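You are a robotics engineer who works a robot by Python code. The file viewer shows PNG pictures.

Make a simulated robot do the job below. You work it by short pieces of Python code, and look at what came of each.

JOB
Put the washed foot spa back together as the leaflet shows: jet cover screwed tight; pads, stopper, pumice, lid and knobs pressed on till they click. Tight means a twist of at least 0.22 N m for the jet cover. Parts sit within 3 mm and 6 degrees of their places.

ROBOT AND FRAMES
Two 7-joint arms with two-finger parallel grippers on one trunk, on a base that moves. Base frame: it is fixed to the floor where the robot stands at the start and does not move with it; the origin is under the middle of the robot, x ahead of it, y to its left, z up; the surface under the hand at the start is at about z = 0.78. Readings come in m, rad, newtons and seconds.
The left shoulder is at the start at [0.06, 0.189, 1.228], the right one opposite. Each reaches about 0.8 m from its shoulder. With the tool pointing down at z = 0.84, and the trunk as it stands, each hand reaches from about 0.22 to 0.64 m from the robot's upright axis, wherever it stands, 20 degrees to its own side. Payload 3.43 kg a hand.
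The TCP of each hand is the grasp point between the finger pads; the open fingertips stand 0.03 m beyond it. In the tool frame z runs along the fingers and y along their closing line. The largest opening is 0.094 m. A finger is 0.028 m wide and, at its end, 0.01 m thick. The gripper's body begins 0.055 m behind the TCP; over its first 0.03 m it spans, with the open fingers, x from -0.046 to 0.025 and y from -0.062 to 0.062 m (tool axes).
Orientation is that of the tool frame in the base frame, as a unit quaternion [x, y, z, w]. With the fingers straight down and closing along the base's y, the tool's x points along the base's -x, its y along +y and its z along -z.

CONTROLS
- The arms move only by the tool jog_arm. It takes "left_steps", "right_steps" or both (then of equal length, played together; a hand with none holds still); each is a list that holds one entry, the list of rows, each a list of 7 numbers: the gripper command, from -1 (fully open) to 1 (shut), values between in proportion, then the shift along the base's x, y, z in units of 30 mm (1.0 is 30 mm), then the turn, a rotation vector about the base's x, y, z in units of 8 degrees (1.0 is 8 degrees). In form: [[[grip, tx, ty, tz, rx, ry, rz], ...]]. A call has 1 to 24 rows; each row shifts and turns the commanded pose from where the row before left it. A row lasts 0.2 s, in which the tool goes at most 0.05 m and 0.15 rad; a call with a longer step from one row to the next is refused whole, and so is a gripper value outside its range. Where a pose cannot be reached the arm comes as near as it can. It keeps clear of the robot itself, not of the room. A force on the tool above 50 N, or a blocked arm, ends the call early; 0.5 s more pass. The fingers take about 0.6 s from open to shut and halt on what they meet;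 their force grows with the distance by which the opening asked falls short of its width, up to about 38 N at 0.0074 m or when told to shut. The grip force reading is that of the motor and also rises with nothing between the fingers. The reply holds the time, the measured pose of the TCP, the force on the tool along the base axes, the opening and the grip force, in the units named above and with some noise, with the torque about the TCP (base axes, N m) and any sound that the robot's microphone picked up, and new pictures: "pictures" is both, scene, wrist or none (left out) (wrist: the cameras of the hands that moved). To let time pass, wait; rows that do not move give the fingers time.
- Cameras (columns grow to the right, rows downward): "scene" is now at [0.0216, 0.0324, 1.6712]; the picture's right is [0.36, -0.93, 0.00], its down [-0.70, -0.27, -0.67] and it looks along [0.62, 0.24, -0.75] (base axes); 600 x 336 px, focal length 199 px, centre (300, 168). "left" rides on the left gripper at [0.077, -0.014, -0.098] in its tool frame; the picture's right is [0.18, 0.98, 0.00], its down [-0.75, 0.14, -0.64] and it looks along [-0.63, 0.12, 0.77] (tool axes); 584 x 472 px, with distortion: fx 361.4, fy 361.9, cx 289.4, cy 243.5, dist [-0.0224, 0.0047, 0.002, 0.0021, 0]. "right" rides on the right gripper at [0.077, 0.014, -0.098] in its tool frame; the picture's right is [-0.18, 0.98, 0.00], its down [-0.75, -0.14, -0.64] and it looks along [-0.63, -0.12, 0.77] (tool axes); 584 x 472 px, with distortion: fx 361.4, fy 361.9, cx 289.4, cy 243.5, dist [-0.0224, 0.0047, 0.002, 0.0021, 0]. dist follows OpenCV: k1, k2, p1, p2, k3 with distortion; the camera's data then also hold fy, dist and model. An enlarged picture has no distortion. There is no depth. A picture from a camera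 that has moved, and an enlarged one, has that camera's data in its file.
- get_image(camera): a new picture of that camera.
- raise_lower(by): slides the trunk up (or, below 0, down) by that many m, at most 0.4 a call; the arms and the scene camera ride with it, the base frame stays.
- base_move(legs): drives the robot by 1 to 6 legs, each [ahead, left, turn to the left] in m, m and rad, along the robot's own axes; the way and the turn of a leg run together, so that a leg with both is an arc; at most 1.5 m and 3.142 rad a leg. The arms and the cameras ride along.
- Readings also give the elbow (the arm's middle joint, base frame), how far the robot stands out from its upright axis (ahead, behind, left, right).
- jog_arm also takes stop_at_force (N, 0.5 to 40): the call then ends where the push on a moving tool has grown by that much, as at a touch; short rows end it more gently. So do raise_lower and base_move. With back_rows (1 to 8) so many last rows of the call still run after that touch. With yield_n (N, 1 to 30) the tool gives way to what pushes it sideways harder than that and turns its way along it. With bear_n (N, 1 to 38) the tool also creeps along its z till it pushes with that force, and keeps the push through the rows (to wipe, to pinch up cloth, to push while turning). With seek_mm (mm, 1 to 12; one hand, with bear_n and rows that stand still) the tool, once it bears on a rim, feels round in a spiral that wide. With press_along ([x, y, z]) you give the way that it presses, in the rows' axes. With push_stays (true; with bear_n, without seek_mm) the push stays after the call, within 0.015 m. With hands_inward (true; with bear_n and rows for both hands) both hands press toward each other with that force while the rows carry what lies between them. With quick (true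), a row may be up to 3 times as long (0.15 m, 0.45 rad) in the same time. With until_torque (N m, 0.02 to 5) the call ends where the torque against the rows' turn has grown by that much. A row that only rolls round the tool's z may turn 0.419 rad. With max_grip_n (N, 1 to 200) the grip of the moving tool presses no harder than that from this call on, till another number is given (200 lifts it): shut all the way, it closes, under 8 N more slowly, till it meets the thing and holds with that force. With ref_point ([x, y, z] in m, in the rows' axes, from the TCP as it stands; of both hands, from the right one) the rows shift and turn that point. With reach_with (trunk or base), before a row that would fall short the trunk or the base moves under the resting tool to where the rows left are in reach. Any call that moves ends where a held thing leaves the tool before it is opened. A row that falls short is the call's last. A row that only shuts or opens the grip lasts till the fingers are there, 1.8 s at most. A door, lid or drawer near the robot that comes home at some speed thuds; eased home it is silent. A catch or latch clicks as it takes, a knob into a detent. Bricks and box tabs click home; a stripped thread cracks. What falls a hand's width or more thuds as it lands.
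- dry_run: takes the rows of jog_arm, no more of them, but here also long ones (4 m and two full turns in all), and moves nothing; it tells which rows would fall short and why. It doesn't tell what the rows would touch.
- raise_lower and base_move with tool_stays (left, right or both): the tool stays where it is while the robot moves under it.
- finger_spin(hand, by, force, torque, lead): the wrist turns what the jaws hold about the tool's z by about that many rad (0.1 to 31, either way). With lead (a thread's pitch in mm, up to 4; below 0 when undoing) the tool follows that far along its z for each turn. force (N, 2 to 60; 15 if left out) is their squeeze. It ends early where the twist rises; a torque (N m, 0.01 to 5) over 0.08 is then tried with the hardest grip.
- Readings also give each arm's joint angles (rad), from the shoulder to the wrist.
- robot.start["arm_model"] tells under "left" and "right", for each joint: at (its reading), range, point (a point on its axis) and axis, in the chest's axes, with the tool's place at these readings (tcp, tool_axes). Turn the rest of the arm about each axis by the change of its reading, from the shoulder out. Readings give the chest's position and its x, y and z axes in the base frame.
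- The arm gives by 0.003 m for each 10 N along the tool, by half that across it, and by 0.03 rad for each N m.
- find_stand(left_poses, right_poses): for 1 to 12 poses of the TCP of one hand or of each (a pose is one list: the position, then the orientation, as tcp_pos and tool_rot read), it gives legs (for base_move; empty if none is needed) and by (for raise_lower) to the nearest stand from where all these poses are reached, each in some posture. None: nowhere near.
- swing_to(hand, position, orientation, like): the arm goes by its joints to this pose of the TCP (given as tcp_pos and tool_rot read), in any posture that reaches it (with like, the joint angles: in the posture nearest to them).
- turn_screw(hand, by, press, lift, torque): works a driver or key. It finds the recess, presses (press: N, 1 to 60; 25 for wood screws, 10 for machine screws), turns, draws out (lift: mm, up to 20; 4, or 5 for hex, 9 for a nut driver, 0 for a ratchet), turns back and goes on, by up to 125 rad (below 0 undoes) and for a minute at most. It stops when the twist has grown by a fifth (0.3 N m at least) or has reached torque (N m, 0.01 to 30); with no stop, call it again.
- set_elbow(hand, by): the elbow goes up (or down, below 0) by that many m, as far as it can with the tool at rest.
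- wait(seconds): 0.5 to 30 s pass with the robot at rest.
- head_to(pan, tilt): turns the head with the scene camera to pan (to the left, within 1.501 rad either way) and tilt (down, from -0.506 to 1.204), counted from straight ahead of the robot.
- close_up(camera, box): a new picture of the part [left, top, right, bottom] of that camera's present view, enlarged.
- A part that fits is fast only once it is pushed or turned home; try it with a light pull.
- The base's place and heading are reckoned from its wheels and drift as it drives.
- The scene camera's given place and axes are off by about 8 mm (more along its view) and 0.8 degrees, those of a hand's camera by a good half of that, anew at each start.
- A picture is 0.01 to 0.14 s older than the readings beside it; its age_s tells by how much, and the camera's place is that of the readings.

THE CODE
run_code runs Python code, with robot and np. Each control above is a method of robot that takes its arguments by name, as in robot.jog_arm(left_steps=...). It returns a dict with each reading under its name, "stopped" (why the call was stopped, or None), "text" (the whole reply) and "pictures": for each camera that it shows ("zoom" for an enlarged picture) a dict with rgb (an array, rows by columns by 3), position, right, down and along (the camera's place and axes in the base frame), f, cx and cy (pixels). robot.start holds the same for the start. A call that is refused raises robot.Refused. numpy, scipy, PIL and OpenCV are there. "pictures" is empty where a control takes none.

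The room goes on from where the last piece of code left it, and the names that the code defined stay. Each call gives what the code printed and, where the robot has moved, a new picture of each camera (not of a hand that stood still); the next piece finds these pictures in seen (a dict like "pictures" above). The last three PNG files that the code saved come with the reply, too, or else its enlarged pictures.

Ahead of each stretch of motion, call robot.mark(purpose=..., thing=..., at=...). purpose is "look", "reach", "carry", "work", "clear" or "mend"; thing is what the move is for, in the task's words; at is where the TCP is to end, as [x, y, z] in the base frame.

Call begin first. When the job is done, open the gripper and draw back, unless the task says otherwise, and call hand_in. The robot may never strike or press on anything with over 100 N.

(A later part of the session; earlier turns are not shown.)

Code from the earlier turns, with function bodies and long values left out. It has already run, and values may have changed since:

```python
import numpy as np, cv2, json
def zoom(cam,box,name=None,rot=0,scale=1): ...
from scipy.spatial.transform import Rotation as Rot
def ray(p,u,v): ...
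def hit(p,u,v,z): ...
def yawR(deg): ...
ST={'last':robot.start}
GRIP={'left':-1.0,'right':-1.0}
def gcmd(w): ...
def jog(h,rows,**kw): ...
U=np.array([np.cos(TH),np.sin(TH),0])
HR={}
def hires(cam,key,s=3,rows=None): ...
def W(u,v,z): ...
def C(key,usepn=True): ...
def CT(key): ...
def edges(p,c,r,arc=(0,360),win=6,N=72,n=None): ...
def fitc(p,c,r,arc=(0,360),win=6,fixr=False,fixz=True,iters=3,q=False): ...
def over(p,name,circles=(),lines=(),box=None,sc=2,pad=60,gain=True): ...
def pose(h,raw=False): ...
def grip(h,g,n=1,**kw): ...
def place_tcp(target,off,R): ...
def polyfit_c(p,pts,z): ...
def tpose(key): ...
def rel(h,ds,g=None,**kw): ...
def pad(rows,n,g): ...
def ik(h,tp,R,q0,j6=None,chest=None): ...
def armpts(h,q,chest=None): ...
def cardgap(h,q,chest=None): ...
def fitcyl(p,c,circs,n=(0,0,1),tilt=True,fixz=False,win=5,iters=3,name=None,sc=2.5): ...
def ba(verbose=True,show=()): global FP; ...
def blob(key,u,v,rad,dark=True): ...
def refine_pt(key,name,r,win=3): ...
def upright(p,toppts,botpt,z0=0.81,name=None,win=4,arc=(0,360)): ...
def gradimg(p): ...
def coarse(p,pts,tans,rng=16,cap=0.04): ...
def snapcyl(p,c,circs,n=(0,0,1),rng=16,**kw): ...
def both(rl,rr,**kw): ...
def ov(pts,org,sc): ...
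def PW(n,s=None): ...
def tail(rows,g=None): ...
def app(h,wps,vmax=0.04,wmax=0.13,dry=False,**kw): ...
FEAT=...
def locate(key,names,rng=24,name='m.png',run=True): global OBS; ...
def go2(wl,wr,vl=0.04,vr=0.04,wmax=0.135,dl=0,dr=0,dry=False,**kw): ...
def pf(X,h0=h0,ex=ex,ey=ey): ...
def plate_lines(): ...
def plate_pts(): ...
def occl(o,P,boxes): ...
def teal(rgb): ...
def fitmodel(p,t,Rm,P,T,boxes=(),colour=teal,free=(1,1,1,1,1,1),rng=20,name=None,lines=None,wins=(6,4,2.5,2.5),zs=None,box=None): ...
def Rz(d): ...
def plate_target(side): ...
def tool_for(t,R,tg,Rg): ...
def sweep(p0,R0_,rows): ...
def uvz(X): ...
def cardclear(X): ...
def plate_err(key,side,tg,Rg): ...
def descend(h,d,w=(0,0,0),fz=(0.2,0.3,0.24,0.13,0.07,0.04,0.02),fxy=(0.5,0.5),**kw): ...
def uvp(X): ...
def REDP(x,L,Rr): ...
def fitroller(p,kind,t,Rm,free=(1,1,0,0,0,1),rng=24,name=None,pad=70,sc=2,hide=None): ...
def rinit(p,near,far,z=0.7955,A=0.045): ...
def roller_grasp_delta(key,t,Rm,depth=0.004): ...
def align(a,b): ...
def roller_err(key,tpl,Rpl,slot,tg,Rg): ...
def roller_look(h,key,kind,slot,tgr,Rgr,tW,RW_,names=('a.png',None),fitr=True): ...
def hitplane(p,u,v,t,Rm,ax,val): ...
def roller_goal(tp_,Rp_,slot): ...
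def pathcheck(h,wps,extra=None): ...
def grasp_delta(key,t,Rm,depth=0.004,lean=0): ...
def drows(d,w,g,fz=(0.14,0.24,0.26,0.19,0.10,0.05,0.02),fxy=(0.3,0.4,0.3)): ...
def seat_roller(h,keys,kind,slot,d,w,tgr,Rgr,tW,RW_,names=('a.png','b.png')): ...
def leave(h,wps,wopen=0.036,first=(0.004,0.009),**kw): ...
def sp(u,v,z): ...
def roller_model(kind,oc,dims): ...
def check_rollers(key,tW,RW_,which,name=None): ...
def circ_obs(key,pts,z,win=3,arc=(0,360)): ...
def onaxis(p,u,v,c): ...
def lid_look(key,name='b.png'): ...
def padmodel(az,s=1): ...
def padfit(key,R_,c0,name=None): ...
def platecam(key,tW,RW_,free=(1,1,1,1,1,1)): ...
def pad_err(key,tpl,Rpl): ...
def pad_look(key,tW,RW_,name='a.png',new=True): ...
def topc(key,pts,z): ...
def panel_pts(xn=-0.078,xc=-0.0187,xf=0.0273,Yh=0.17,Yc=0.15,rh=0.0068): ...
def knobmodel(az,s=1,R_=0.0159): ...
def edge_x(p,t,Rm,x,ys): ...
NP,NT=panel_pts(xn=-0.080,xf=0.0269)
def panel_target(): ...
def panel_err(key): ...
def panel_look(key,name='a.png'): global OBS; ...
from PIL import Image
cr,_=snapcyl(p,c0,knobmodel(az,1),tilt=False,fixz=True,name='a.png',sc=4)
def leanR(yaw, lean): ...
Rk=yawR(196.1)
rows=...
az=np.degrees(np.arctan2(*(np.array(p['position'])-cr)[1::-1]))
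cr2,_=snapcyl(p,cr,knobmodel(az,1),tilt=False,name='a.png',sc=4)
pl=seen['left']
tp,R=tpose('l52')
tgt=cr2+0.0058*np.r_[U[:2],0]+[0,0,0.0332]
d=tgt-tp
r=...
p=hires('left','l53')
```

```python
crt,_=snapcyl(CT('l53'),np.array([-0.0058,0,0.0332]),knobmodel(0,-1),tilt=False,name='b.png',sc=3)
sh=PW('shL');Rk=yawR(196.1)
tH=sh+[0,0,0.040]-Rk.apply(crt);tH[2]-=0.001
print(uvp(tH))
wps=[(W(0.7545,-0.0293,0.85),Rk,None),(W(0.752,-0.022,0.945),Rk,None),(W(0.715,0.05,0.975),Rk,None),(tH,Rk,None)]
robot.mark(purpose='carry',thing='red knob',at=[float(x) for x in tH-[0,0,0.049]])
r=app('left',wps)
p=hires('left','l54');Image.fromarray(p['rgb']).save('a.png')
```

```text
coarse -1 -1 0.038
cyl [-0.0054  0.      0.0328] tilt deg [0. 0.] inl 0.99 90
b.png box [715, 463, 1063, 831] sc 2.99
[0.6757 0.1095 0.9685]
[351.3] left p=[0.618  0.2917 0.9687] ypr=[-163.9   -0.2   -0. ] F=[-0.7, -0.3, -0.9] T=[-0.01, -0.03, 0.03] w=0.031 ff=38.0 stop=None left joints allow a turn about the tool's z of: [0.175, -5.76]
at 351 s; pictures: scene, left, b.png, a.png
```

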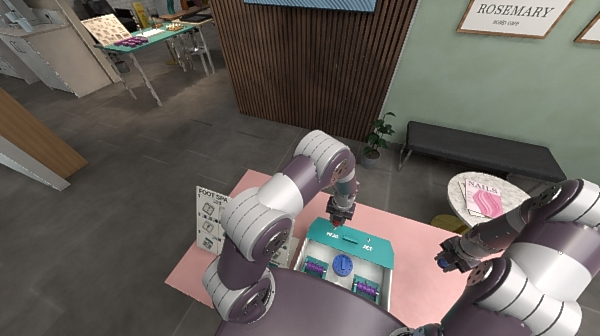

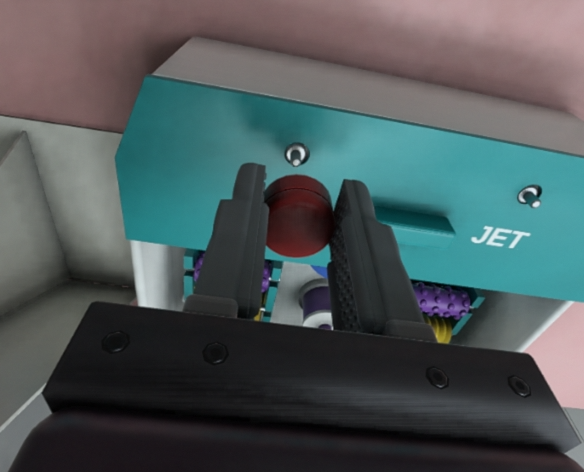

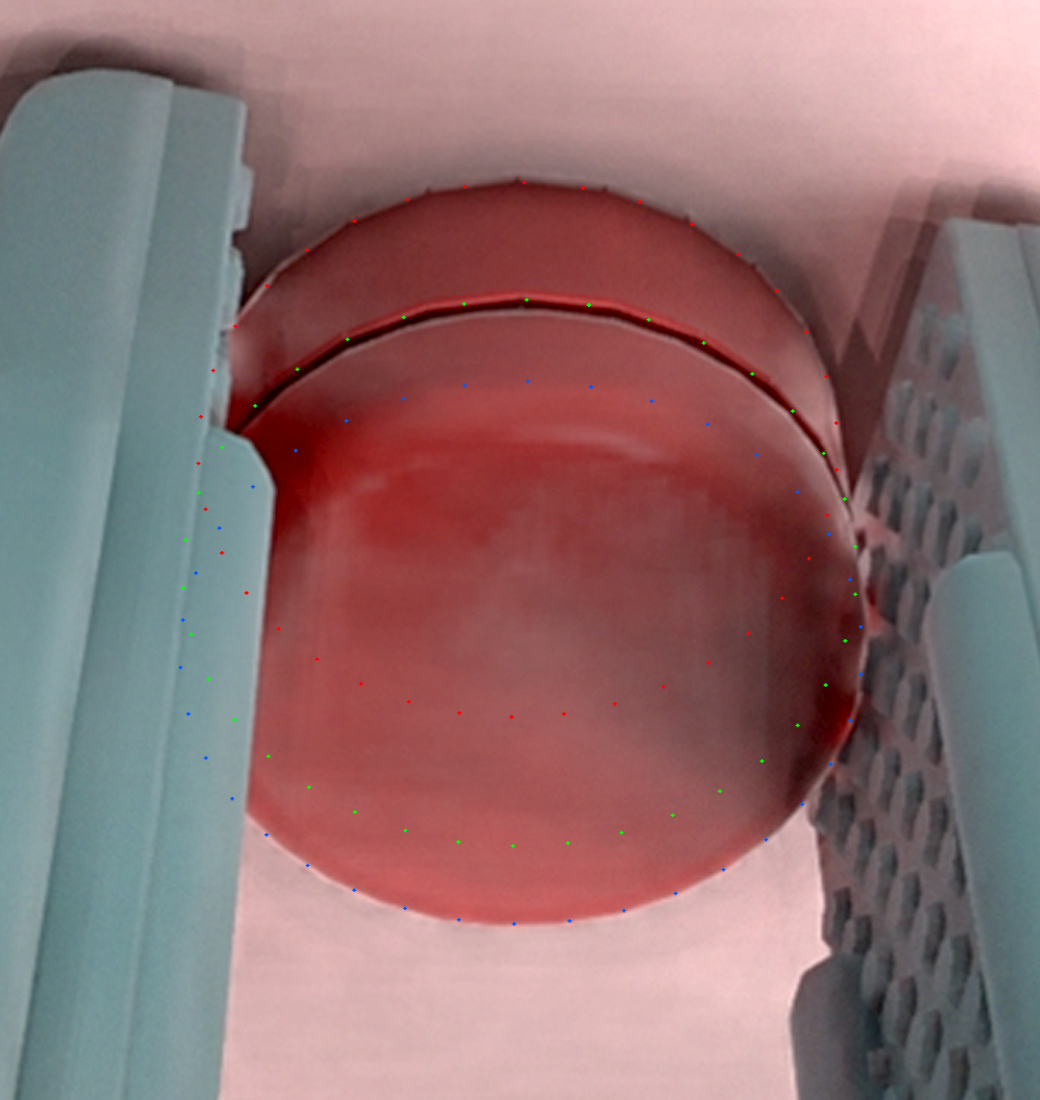

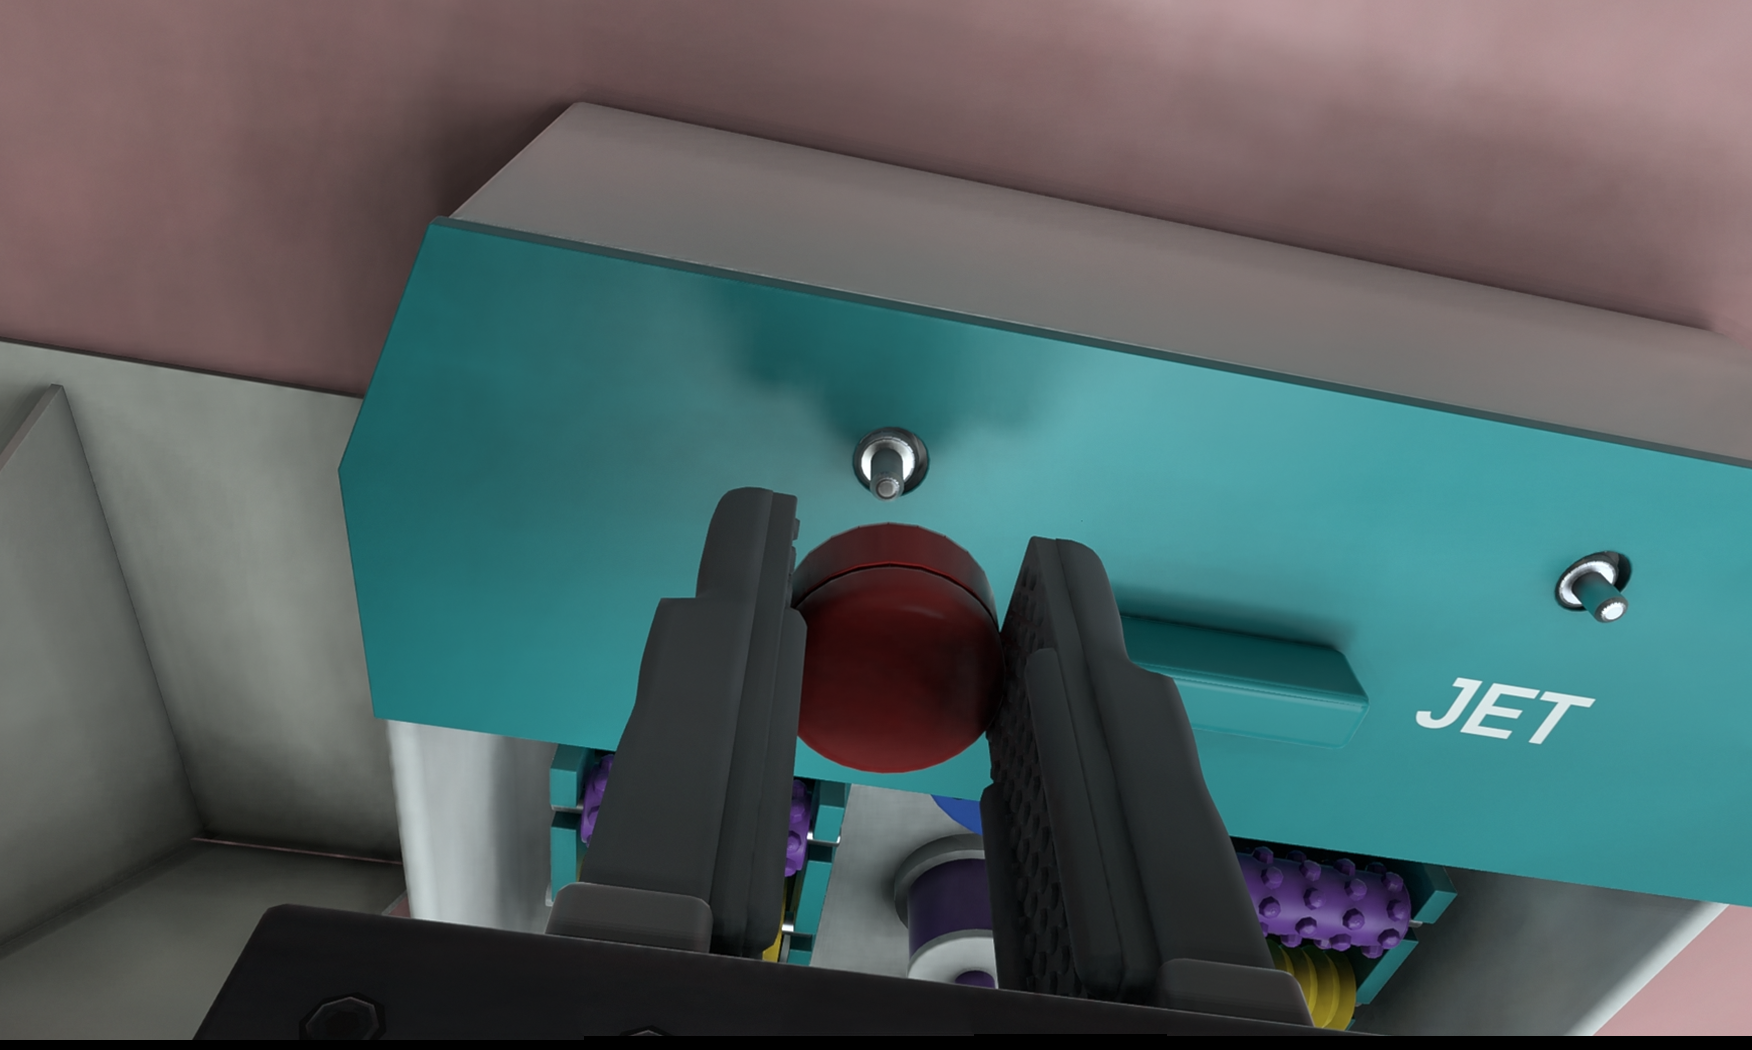

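```python
print(FEAT['shL'],FEAT['shR'])
p=C('l54')
crt,_=snapcyl(CT('l54'),crt,knobmodel(0,-1),tilt=False)
res_={}
for n,px in (('shL',(886,488)),('shR',(1611,610))):
    c=hit(p,*px,0.897)
    c,r_=fitc(p,c,0.0017,win=2.6)
    res_[n]=c;print(n,uvp(c),uvp(PW(n)))
print(np.linalg.norm(res_['shL']-res_['shR']))
for n,nm in (('shL','a.png'),('shR','b.png')):
    c=res_[n]
    over(p,nm,[(c,0.0017),(c-[0,0,0.0013],0.003),(c-[0,0,0.009],0.0047),(c-[0,0,0.0103],0.006),(c-[0,0,0.0104],0.0068)],sc=8,pad=25)
```

```text
[(0.0015, 0, (0, 360)), (0.003, -0.0013, (0, 360))] [(0.0015, 0, (0, 360)), (0.003, -0.0013, (0, 360))]
coarse 0 0 0.038
cyl [-0.0052 -0.      0.0324] tilt deg [ 0. -0.] inl 1.00 93
circle [0.6146 0.2915 0.897 ] r 0.0015 n 69 inl 0.93 px [886.2 488.6]
shL [0.6713 0.1096 0.897 ] [0.6703 0.1094 0.8967]
circle [0.6541 0.1577 0.897 ] r 0.0019 n 72 inl 0.93 px [1612.4  610.8]
shR [ 0.6722 -0.0299  0.897 ] [ 0.6709 -0.0304  0.8974]
0.13954329539239457
a.png box [823, 401, 948, 525] sc 8.00
b.png box [1522, 526, 1651, 645] sc 8.00
at 351 s; pictures: a.png, b.png
```

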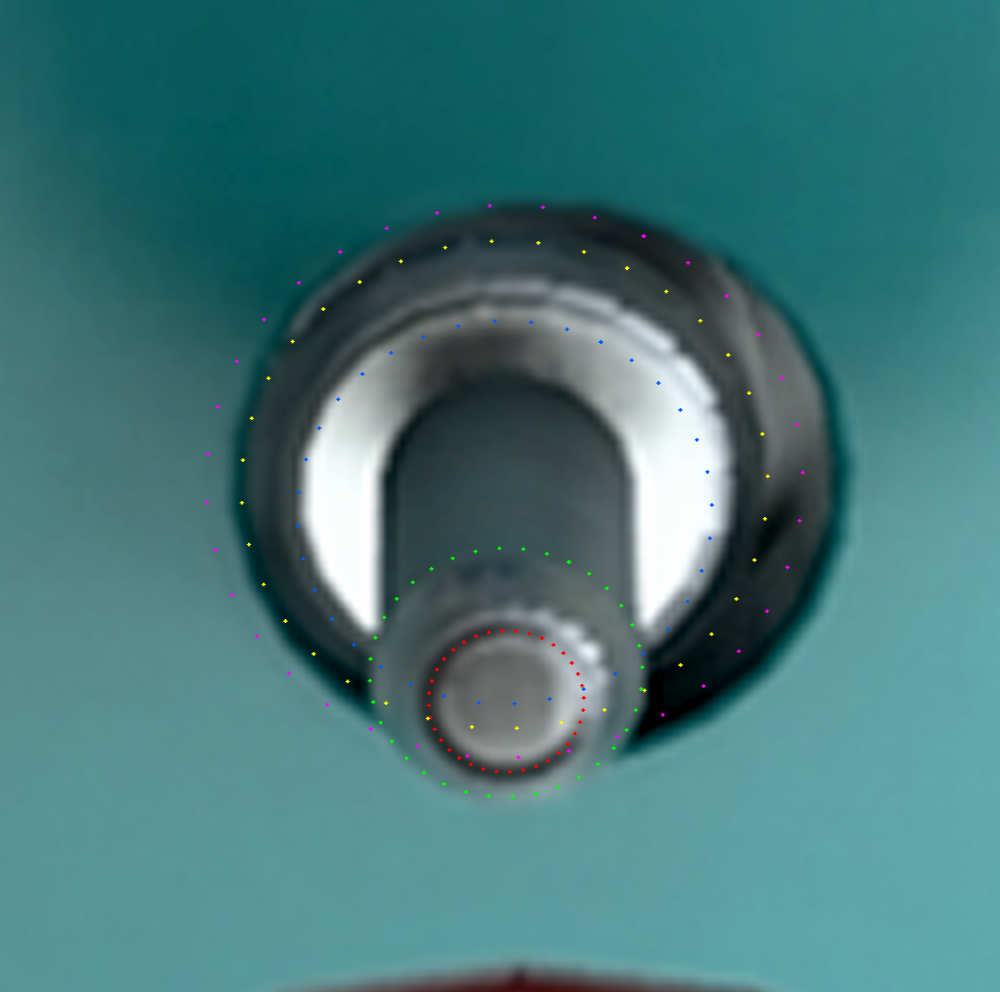

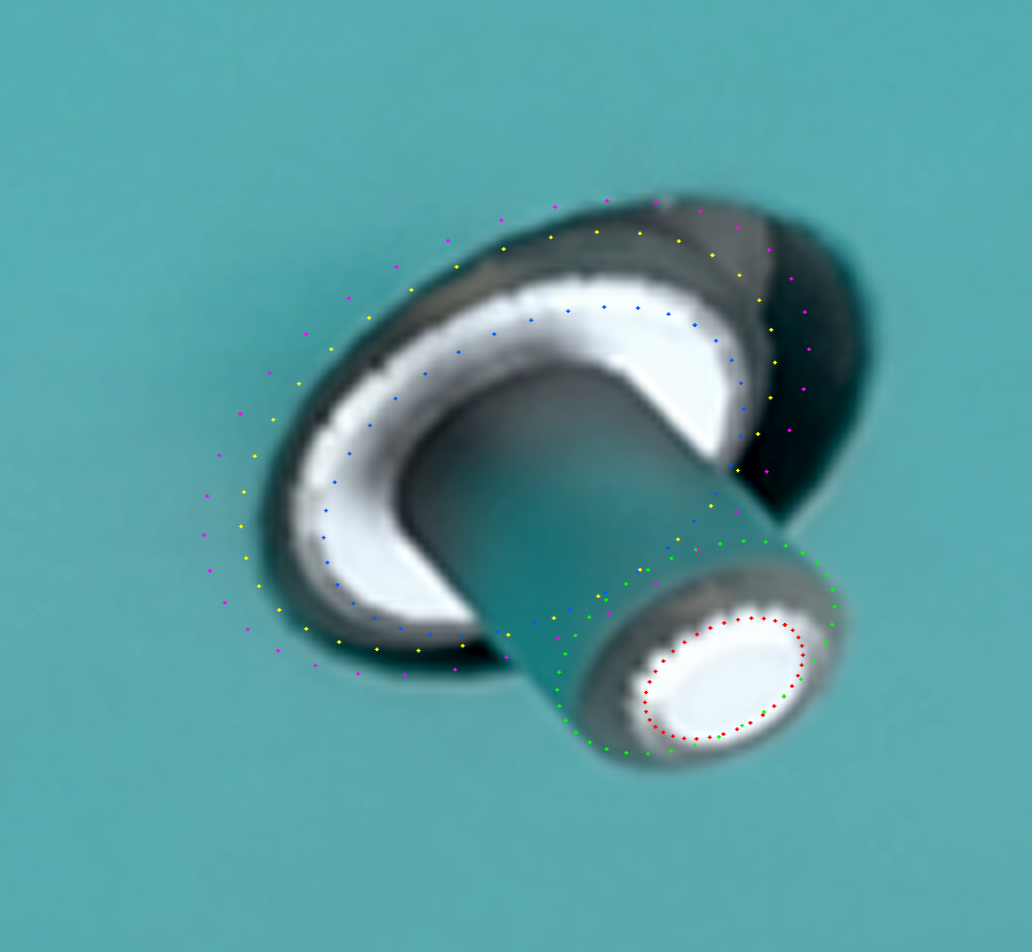

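```python
p=C('l54');shL54=hit(p,886.2,488.6,0.8965);shR54=hit(p,1612.4,610.8,0.8965)
crt=np.array([-0.0053,0,0.0326])
tp,R=tpose('l54');d=shL54+[0,0,0.016]-(tp+R@crt);print(d)
wl=np.degrees(Rot.from_matrix(yawR(196.1).as_matrix()@R.T).as_rotvec());print(wl)
robot.mark(purpose='carry',thing='red knob',at=[float(x) for x in pose('left')[0]+d-[0,0,0.016]])
r=jog('left',drows(d,[0,0,0],GRIP['left'],fz=(0.18,0.28,0.26,0.16,0.08,0.03,0.01)))
p=hires('left','l55');p=C('l55');tp,R=tpose('l55');print('knob-shaft',tp+R@crt-shL54)
c=shL54
over(p,'a.png',[(c,0.0017),(c-[0,0,0.0013],0.003),(c-[0,0,0.009],0.0047),(c-[0,0,0.0103],0.006),(c-[0,0,0.0104],0.0068)],sc=8,pad=25)
c=shR54
over(p,'b.png',[(c,0.0017),(c-[0,0,0.0013],0.003),(c-[0,0,0.009],0.0047),(c-[0,0,0.0103],0.006),(c-[0,0,0.0104],0.0068)],sc=8,pad=25)
```

```text
[ 0.001   0.0006 -0.023 ]
[-0.1461 -0.1419 -0.0868]
[352.9] left p=[0.6192 0.2922 0.9449] ypr=[-163.9   -0.2   -0. ] F=[0.3, 0.9, -0.4] T=[0.03, -0.03, 0.01] w=0.031 ff=38.0 stop=None left joints allow a turn about the tool's z of: [0.175, -5.76]
knob-shaft [-0.0013 -0.0006  0.0165]
a.png box [821, 458, 953, 590] sc 8.00
b.png box [1582, 589, 1720, 715] sc 8.00
at 353 s; pictures: scene, left, a.png, b.png
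```

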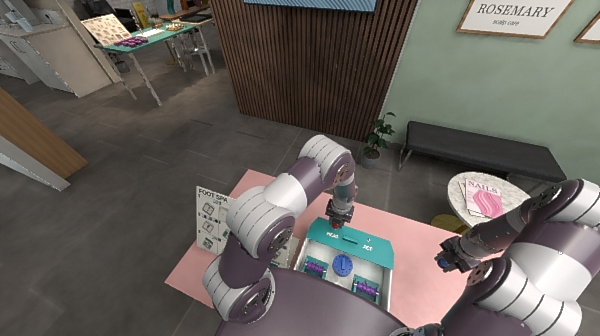

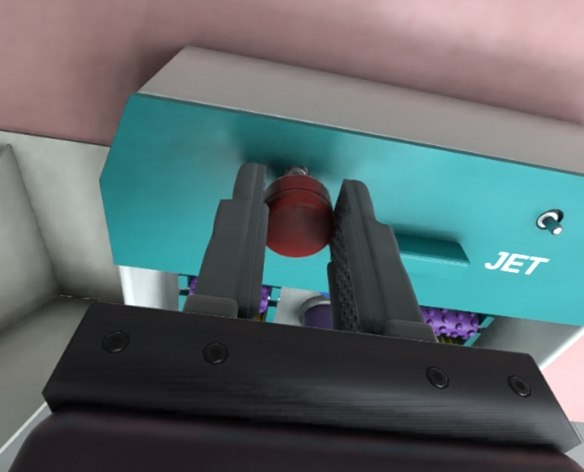

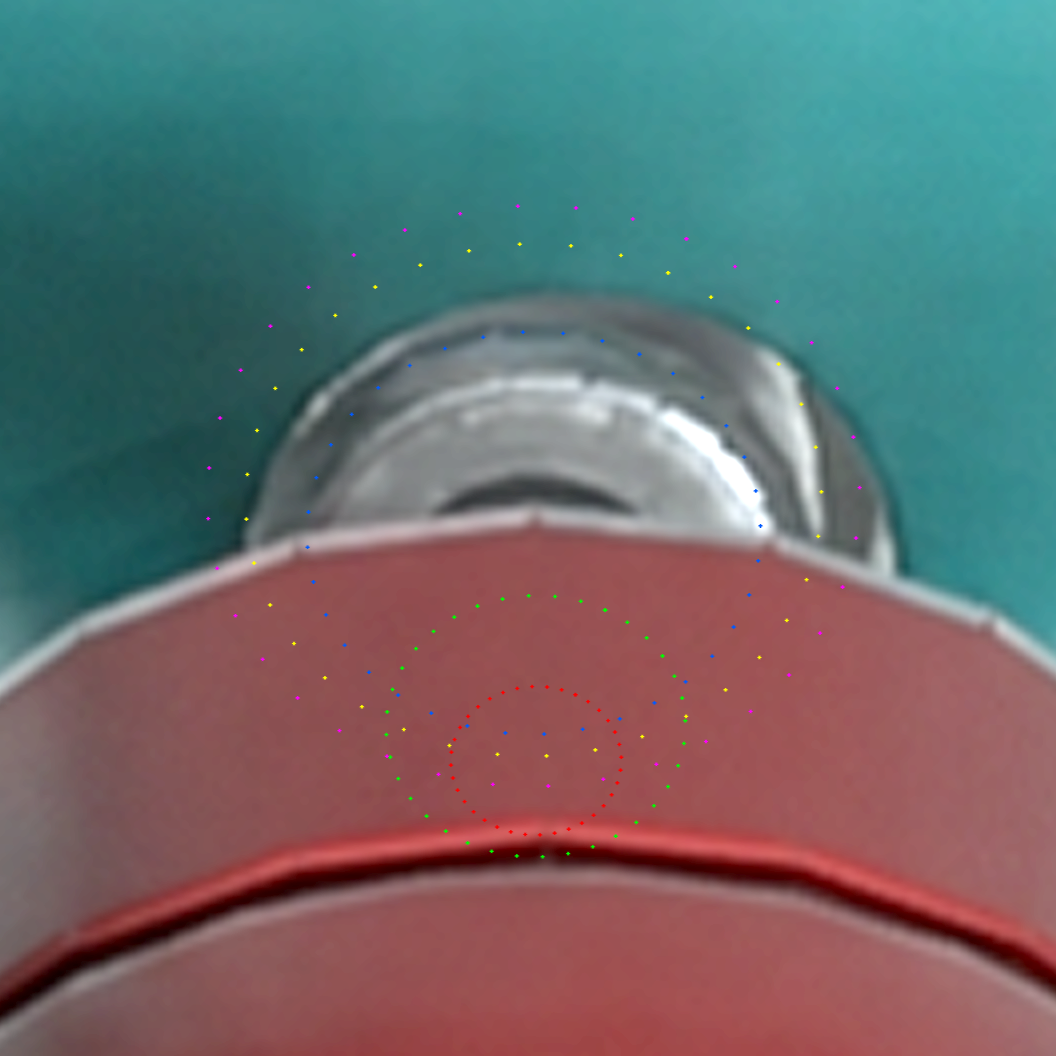

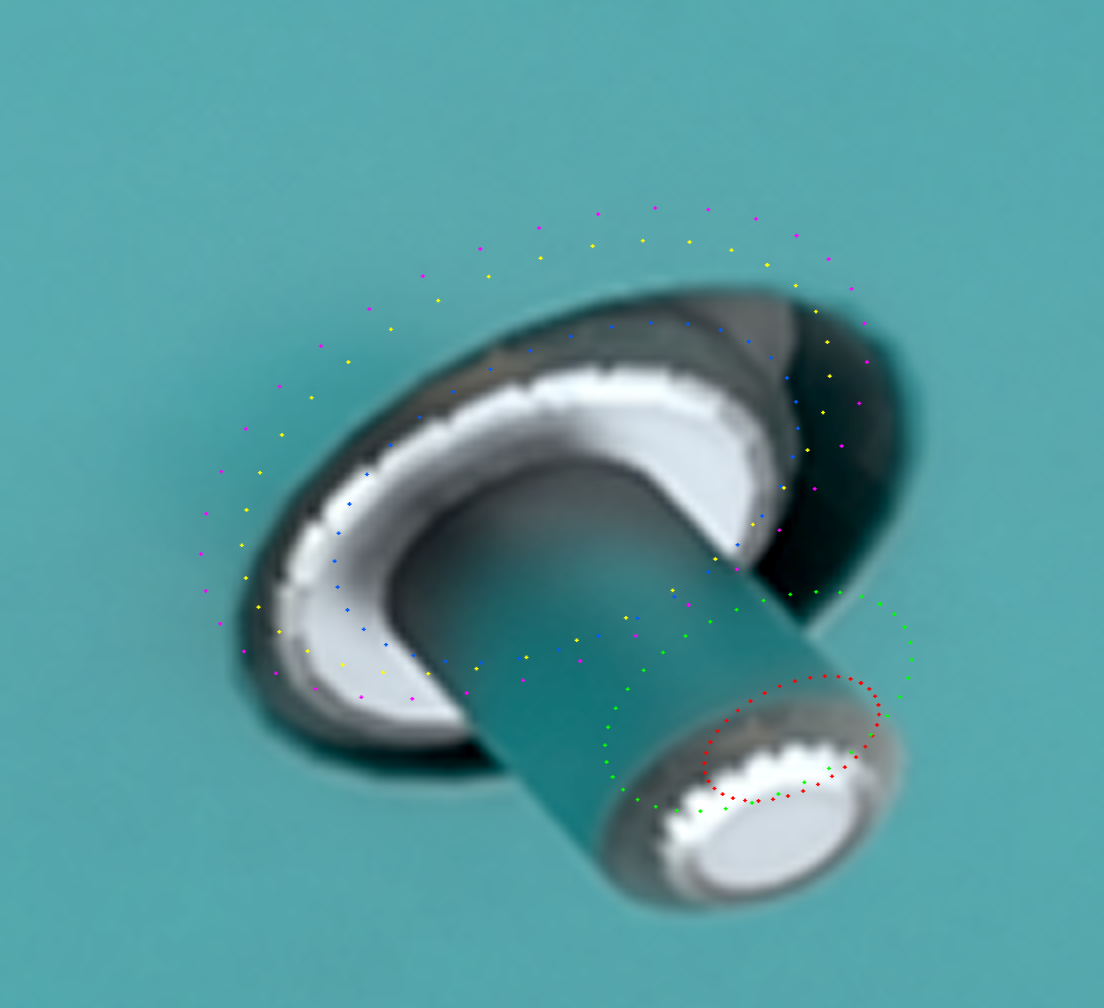

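```python
print(NP.shape,NP.min(0),NP.max(0))
tT,RT=panel_target();tT[2]=0.8862
def inv_tool(key,t,R):
    tp,Rt=tpose(key);return Rt.T@(t-tp),Rt.T@R
for k in ('l54','l55'):
    t0,R0=inv_tool(k,tT,RT if isinstance(RT,np.ndarray) else RT.as_matrix())
    print(k,t0)
```

```text
(202, 3) [-0.08 -0.17  0.  ] [0.0269 0.17   0.    ]
l54 [-0.0046  0.0699  0.0817]
l55 [-0.0043  0.07    0.0593]
at 353 s; pictures: none, as the robot has not moved
```

```python
FIT={}
for k,nm in (('l54','a.png'),('l55','b.png')):
    t0,R0=inv_tool(k,tT,RT if isinstance(RT,np.ndarray) else RT.as_matrix())
    t1,R1=fitmodel(CT(k),t0,R0,NP,NT,free=(1,1,1,0,0,1),rng=16)
    FIT[k]=(t1,R1)
    t2,R2=fitmodel(CT(k),t1,R1,NP,NT,free=(1,1,1,1,1,1),rng=0,name=nm)
    FIT[k+'f']=(t2,R2)
for s in ('','f'):
    t1,R1=FIT['l54'+s];o,dd=ray(CT('l54'),886.2,488.6);n_=R1[:,2];X=o+dd*((t1+0.0103*n_-o)@n_)/(dd@n_)
    shp=R1.T@(X-t1);print('shaft in panel',shp)
    t2,R2=FIT['l55'+s];print('shaft in tool',t2+R2@shp,'minus knob',t2+R2@shp-crt)
```

```text
model t [-0.0033  0.0707  0.0813] ypr [ -0.31   0.1  179.82] n 153 of 172 inl 0.94
model t [-0.0033  0.0706  0.0813] ypr [ -0.34   0.15 179.76] n 153 of 172 inl 0.93
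model t [-0.0048  0.0712  0.0585] ypr [ -0.22   0.25 179.87] n 133 of 167 inl 0.92
model t [-0.0048  0.0709  0.0585] ypr [ -0.33   0.17 179.71] n 135 of 166 inl 0.94
shaft in panel [-0.0002  0.0709  0.0103]
shaft in tool [-0.0054  0.0003  0.0483] minus knob [-0.0001  0.0003  0.0157]
shaft in panel [-0.0002  0.0708  0.0103]
shaft in tool [-0.0054  0.0001  0.0485] minus knob [-0.0001  0.0001  0.0159]
at 353 s; pictures: a.png, b.png
```

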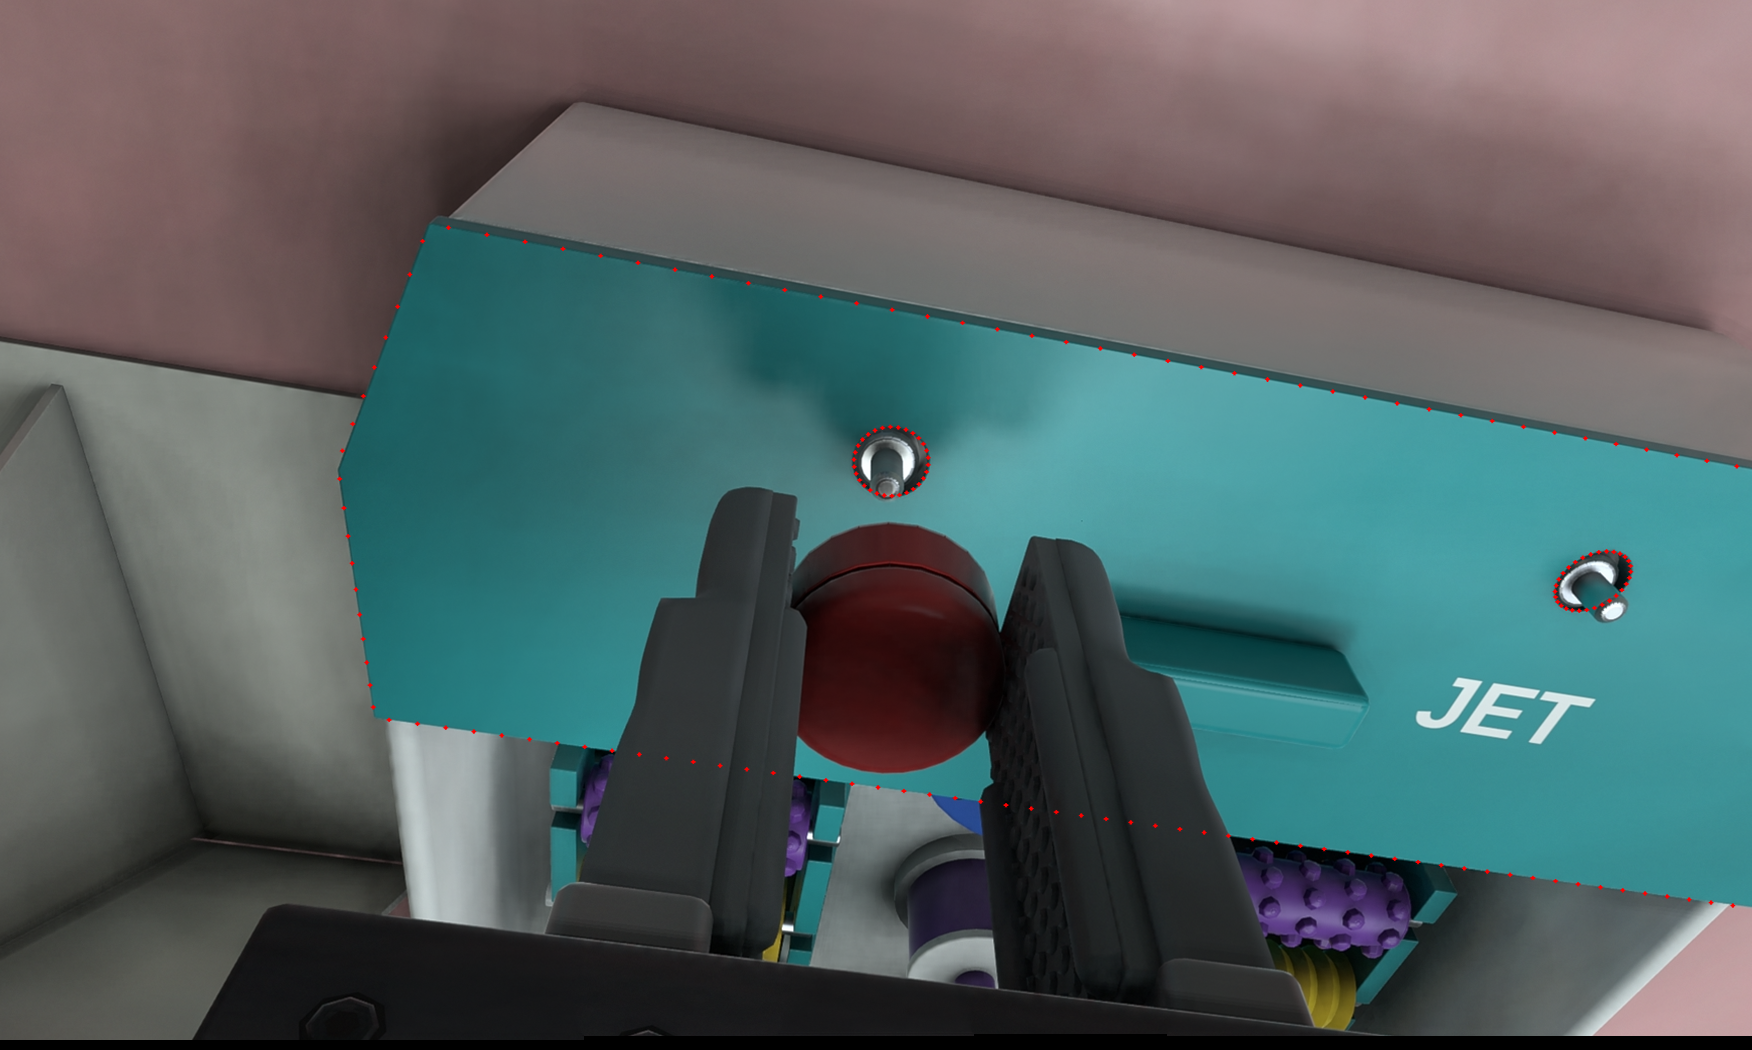

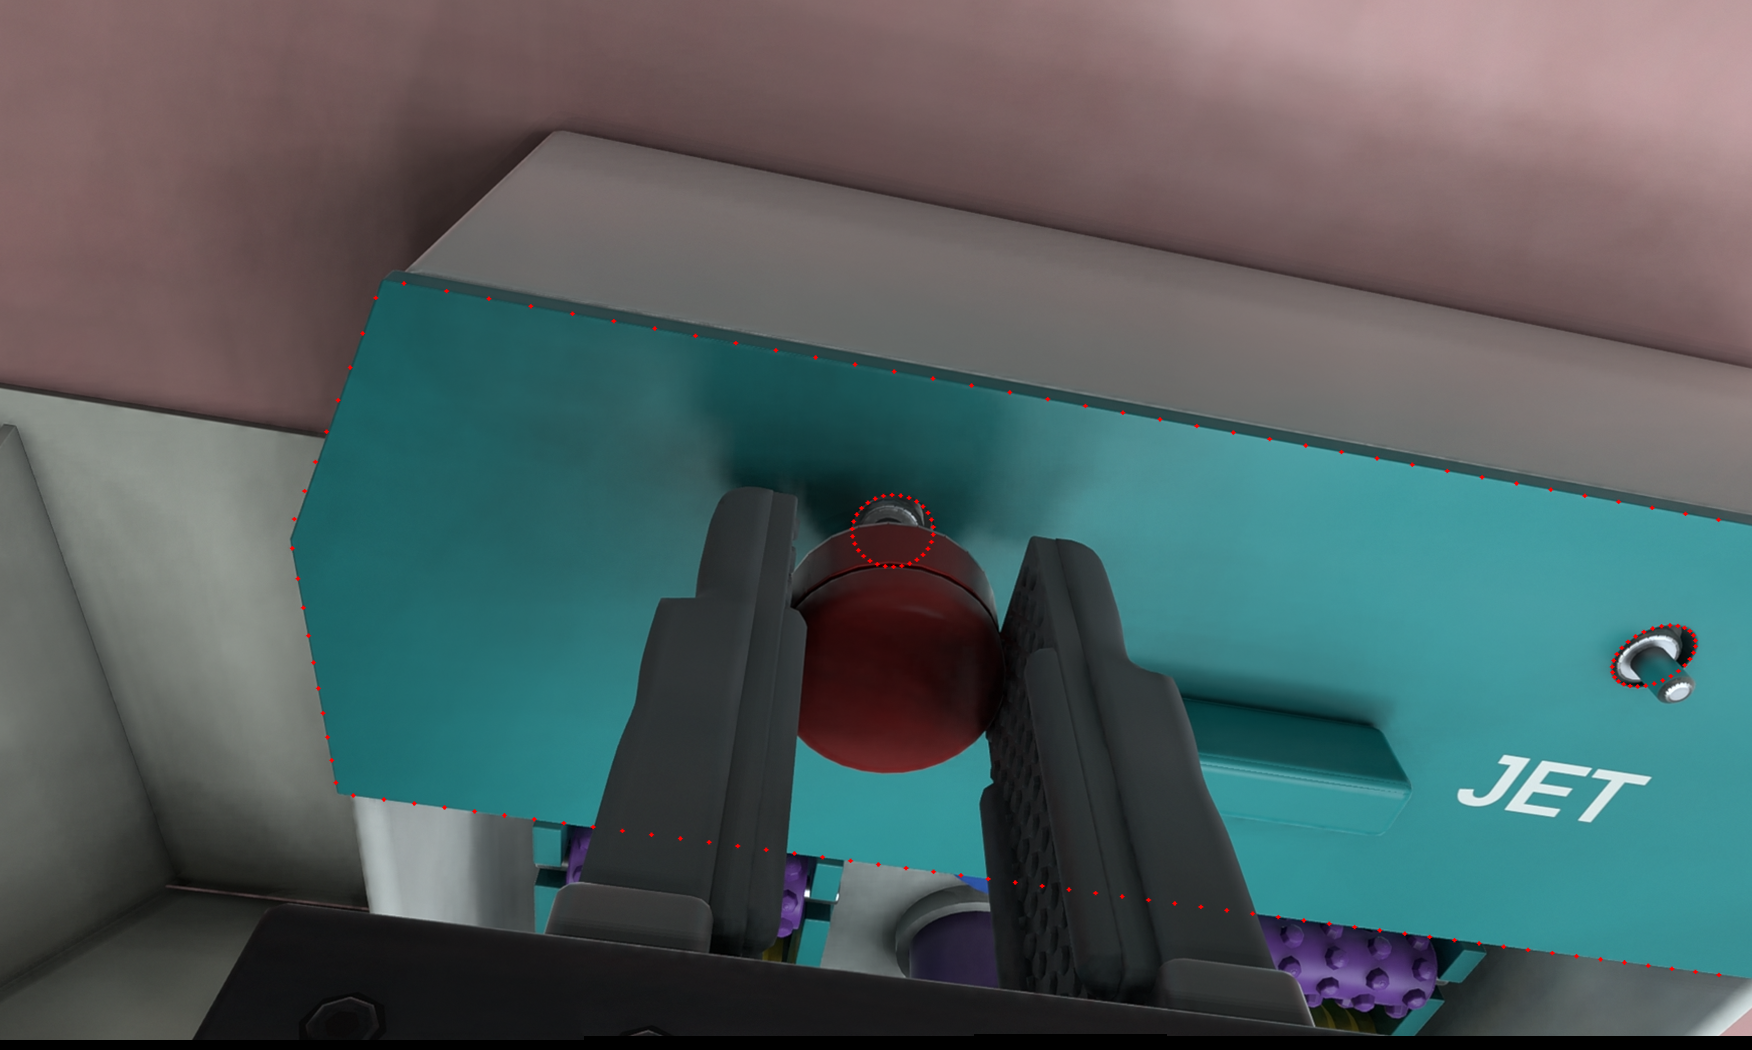

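```python
robot.mark(purpose='work',thing='red knob',at=[float(x) for x in pose('left')[0]-[0,0,0.0248]])
r=rel('left',[[0,-0.0001,-0.004],[0,0,-0.004],[0,0,-0.003]]+[[0,0,-0.002]]*10,stop_at_force=12)
print(r['text'][-600:])
def knob_gap(key,h,ck,shp,t,R_):
    hires(h,key);t2,R2=fitmodel(CT(key),t,R_,NP,NT,free=(1,1,1,0,0,1),rng=16)
    c,_=snapcyl(CT(key),ck,knobmodel(0,-1),tilt=False)
    print('knob foot in panel',R2.T@(c-t2),'shaft top',shp);return t2,R2
t2,R2=FIT['l55f'];dz=0.9449-pose('left')[0][2]
FIT['l56']=knob_gap('l56','left',crt,shp,t2-[0,0,dz],R2)
Image.fromarray(HR['l56']['rgb']).save('a.png')
```

```text
[356.2] left p=[0.6205 0.2917 0.92  ] ypr=[-163.9   -0.2    0.1] F=[-1.5, -0.1, 0.2] T=[-0.06, 0.06, -0.01] w=0.0309 ff=38.3 stop=stopped in row 13 (left hand): the force on the tool changed by as much as was asked; the commanded pose now lies on the row's line, as far along as the tool got left joints allow a turn about the tool's z of: [0.175, -5.76] | heard: snap | stopped in row 13 (left hand): the force on the tool changed by as much as was asked; the commanded pose now lies on the row's line, as far along as the tool got
24, 2.049, -0.005, 0.262, -2.7]
right_elbow: [0.609, -0.0688, 1.4045]
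left joints allow a turn about the tool's z of: [0.175, -5.76]
trunk travel left (down, up): [-0.803, 0.187]
robot x, y, heading: [0.2349, 0.1406, 0.295]
stands out: [0.517, 0.264, 0.274, 0.455]
chest position: [0.2346, 0.1408, 1.2305]
chest axes: [[0.9567, 0.2912, -0.0016], [-0.2912, 0.9567, 0.0009], [0.0018, -0.0004, 1.0]]
head pan, tilt: [0.37, 0.841]
heard: snap
stopped in row 13 (left hand): the force on the tool changed by as much as was asked; the commanded pose now lies on the row's line, as far along as the tool got
model t [-0.0048  0.0706  0.0339] ypr [ -0.39   0.17 179.71] n 84 of 134 inl 0.95
coarse -4 -1 0.038
cyl [-0.0053 -0.0001  0.0325] tilt deg [0. 0.] inl 0.98 89
knob foot in panel [-0.0001  0.0707  0.0018] shaft top [-0.0002  0.0708  0.0103]
at 356 s; pictures: scene, left, a.png
```

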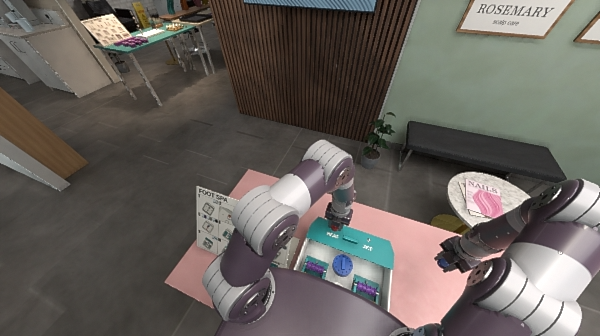

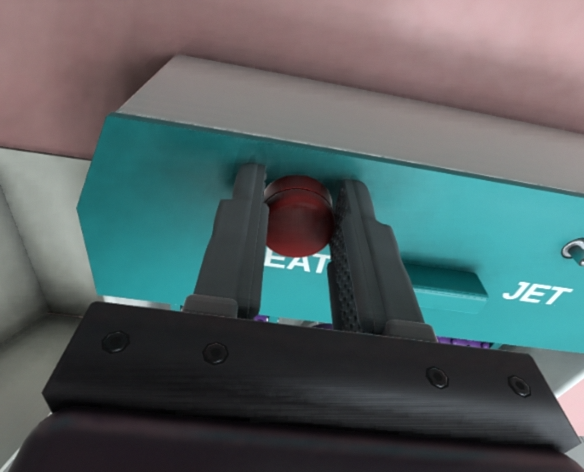

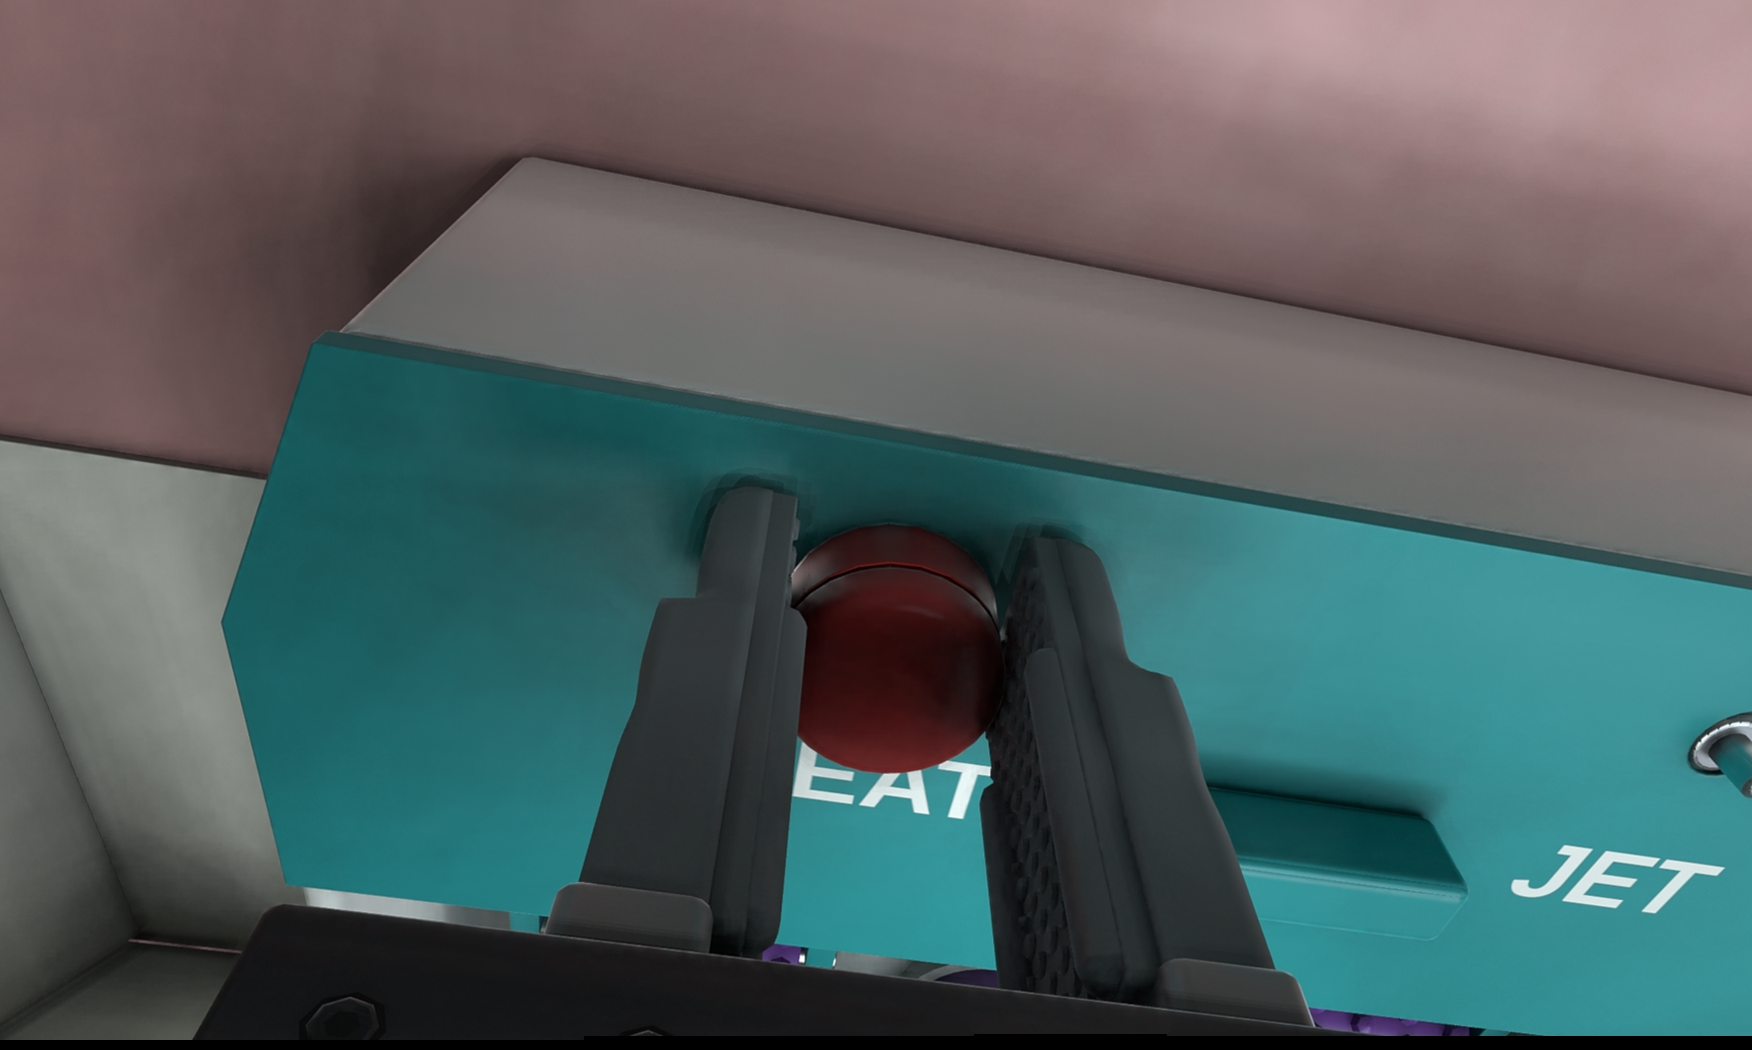

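```python
robot.mark(purpose='work',thing='red knob',at=[float(x) for x in pose('left')[0]+[0,0,0.001]])
r=rel('left',[[0,0,0.001],[0,0,0],[0,0,0],[0,0,0]])
print([l for l in r['text'].split('\n') if 'force' in l or 'heard' in l])
```

```text
[357.1] left p=[0.6205 0.2917 0.92  ] ypr=[-163.9   -0.2    0.1] F=[-0.7, 3.8, -2.9] T=[-0.07, -0.06, 0.01] w=0.0309 ff=37.9 stop=None left joints allow a turn about the tool's z of: [0.175, -5.76]
['left_force: [-0.7, 3.8, -2.9]', 'left_mean force: [-0.99, 3.33, -2.8]', 'left_finger_force: 37.9', 'right_force: [0.4, -0.4, -0.3]', 'right_mean force: [-0.03, 0.22, -0.59]', 'right_finger_force: 38.1']
at 357 s; pictures: scene
```

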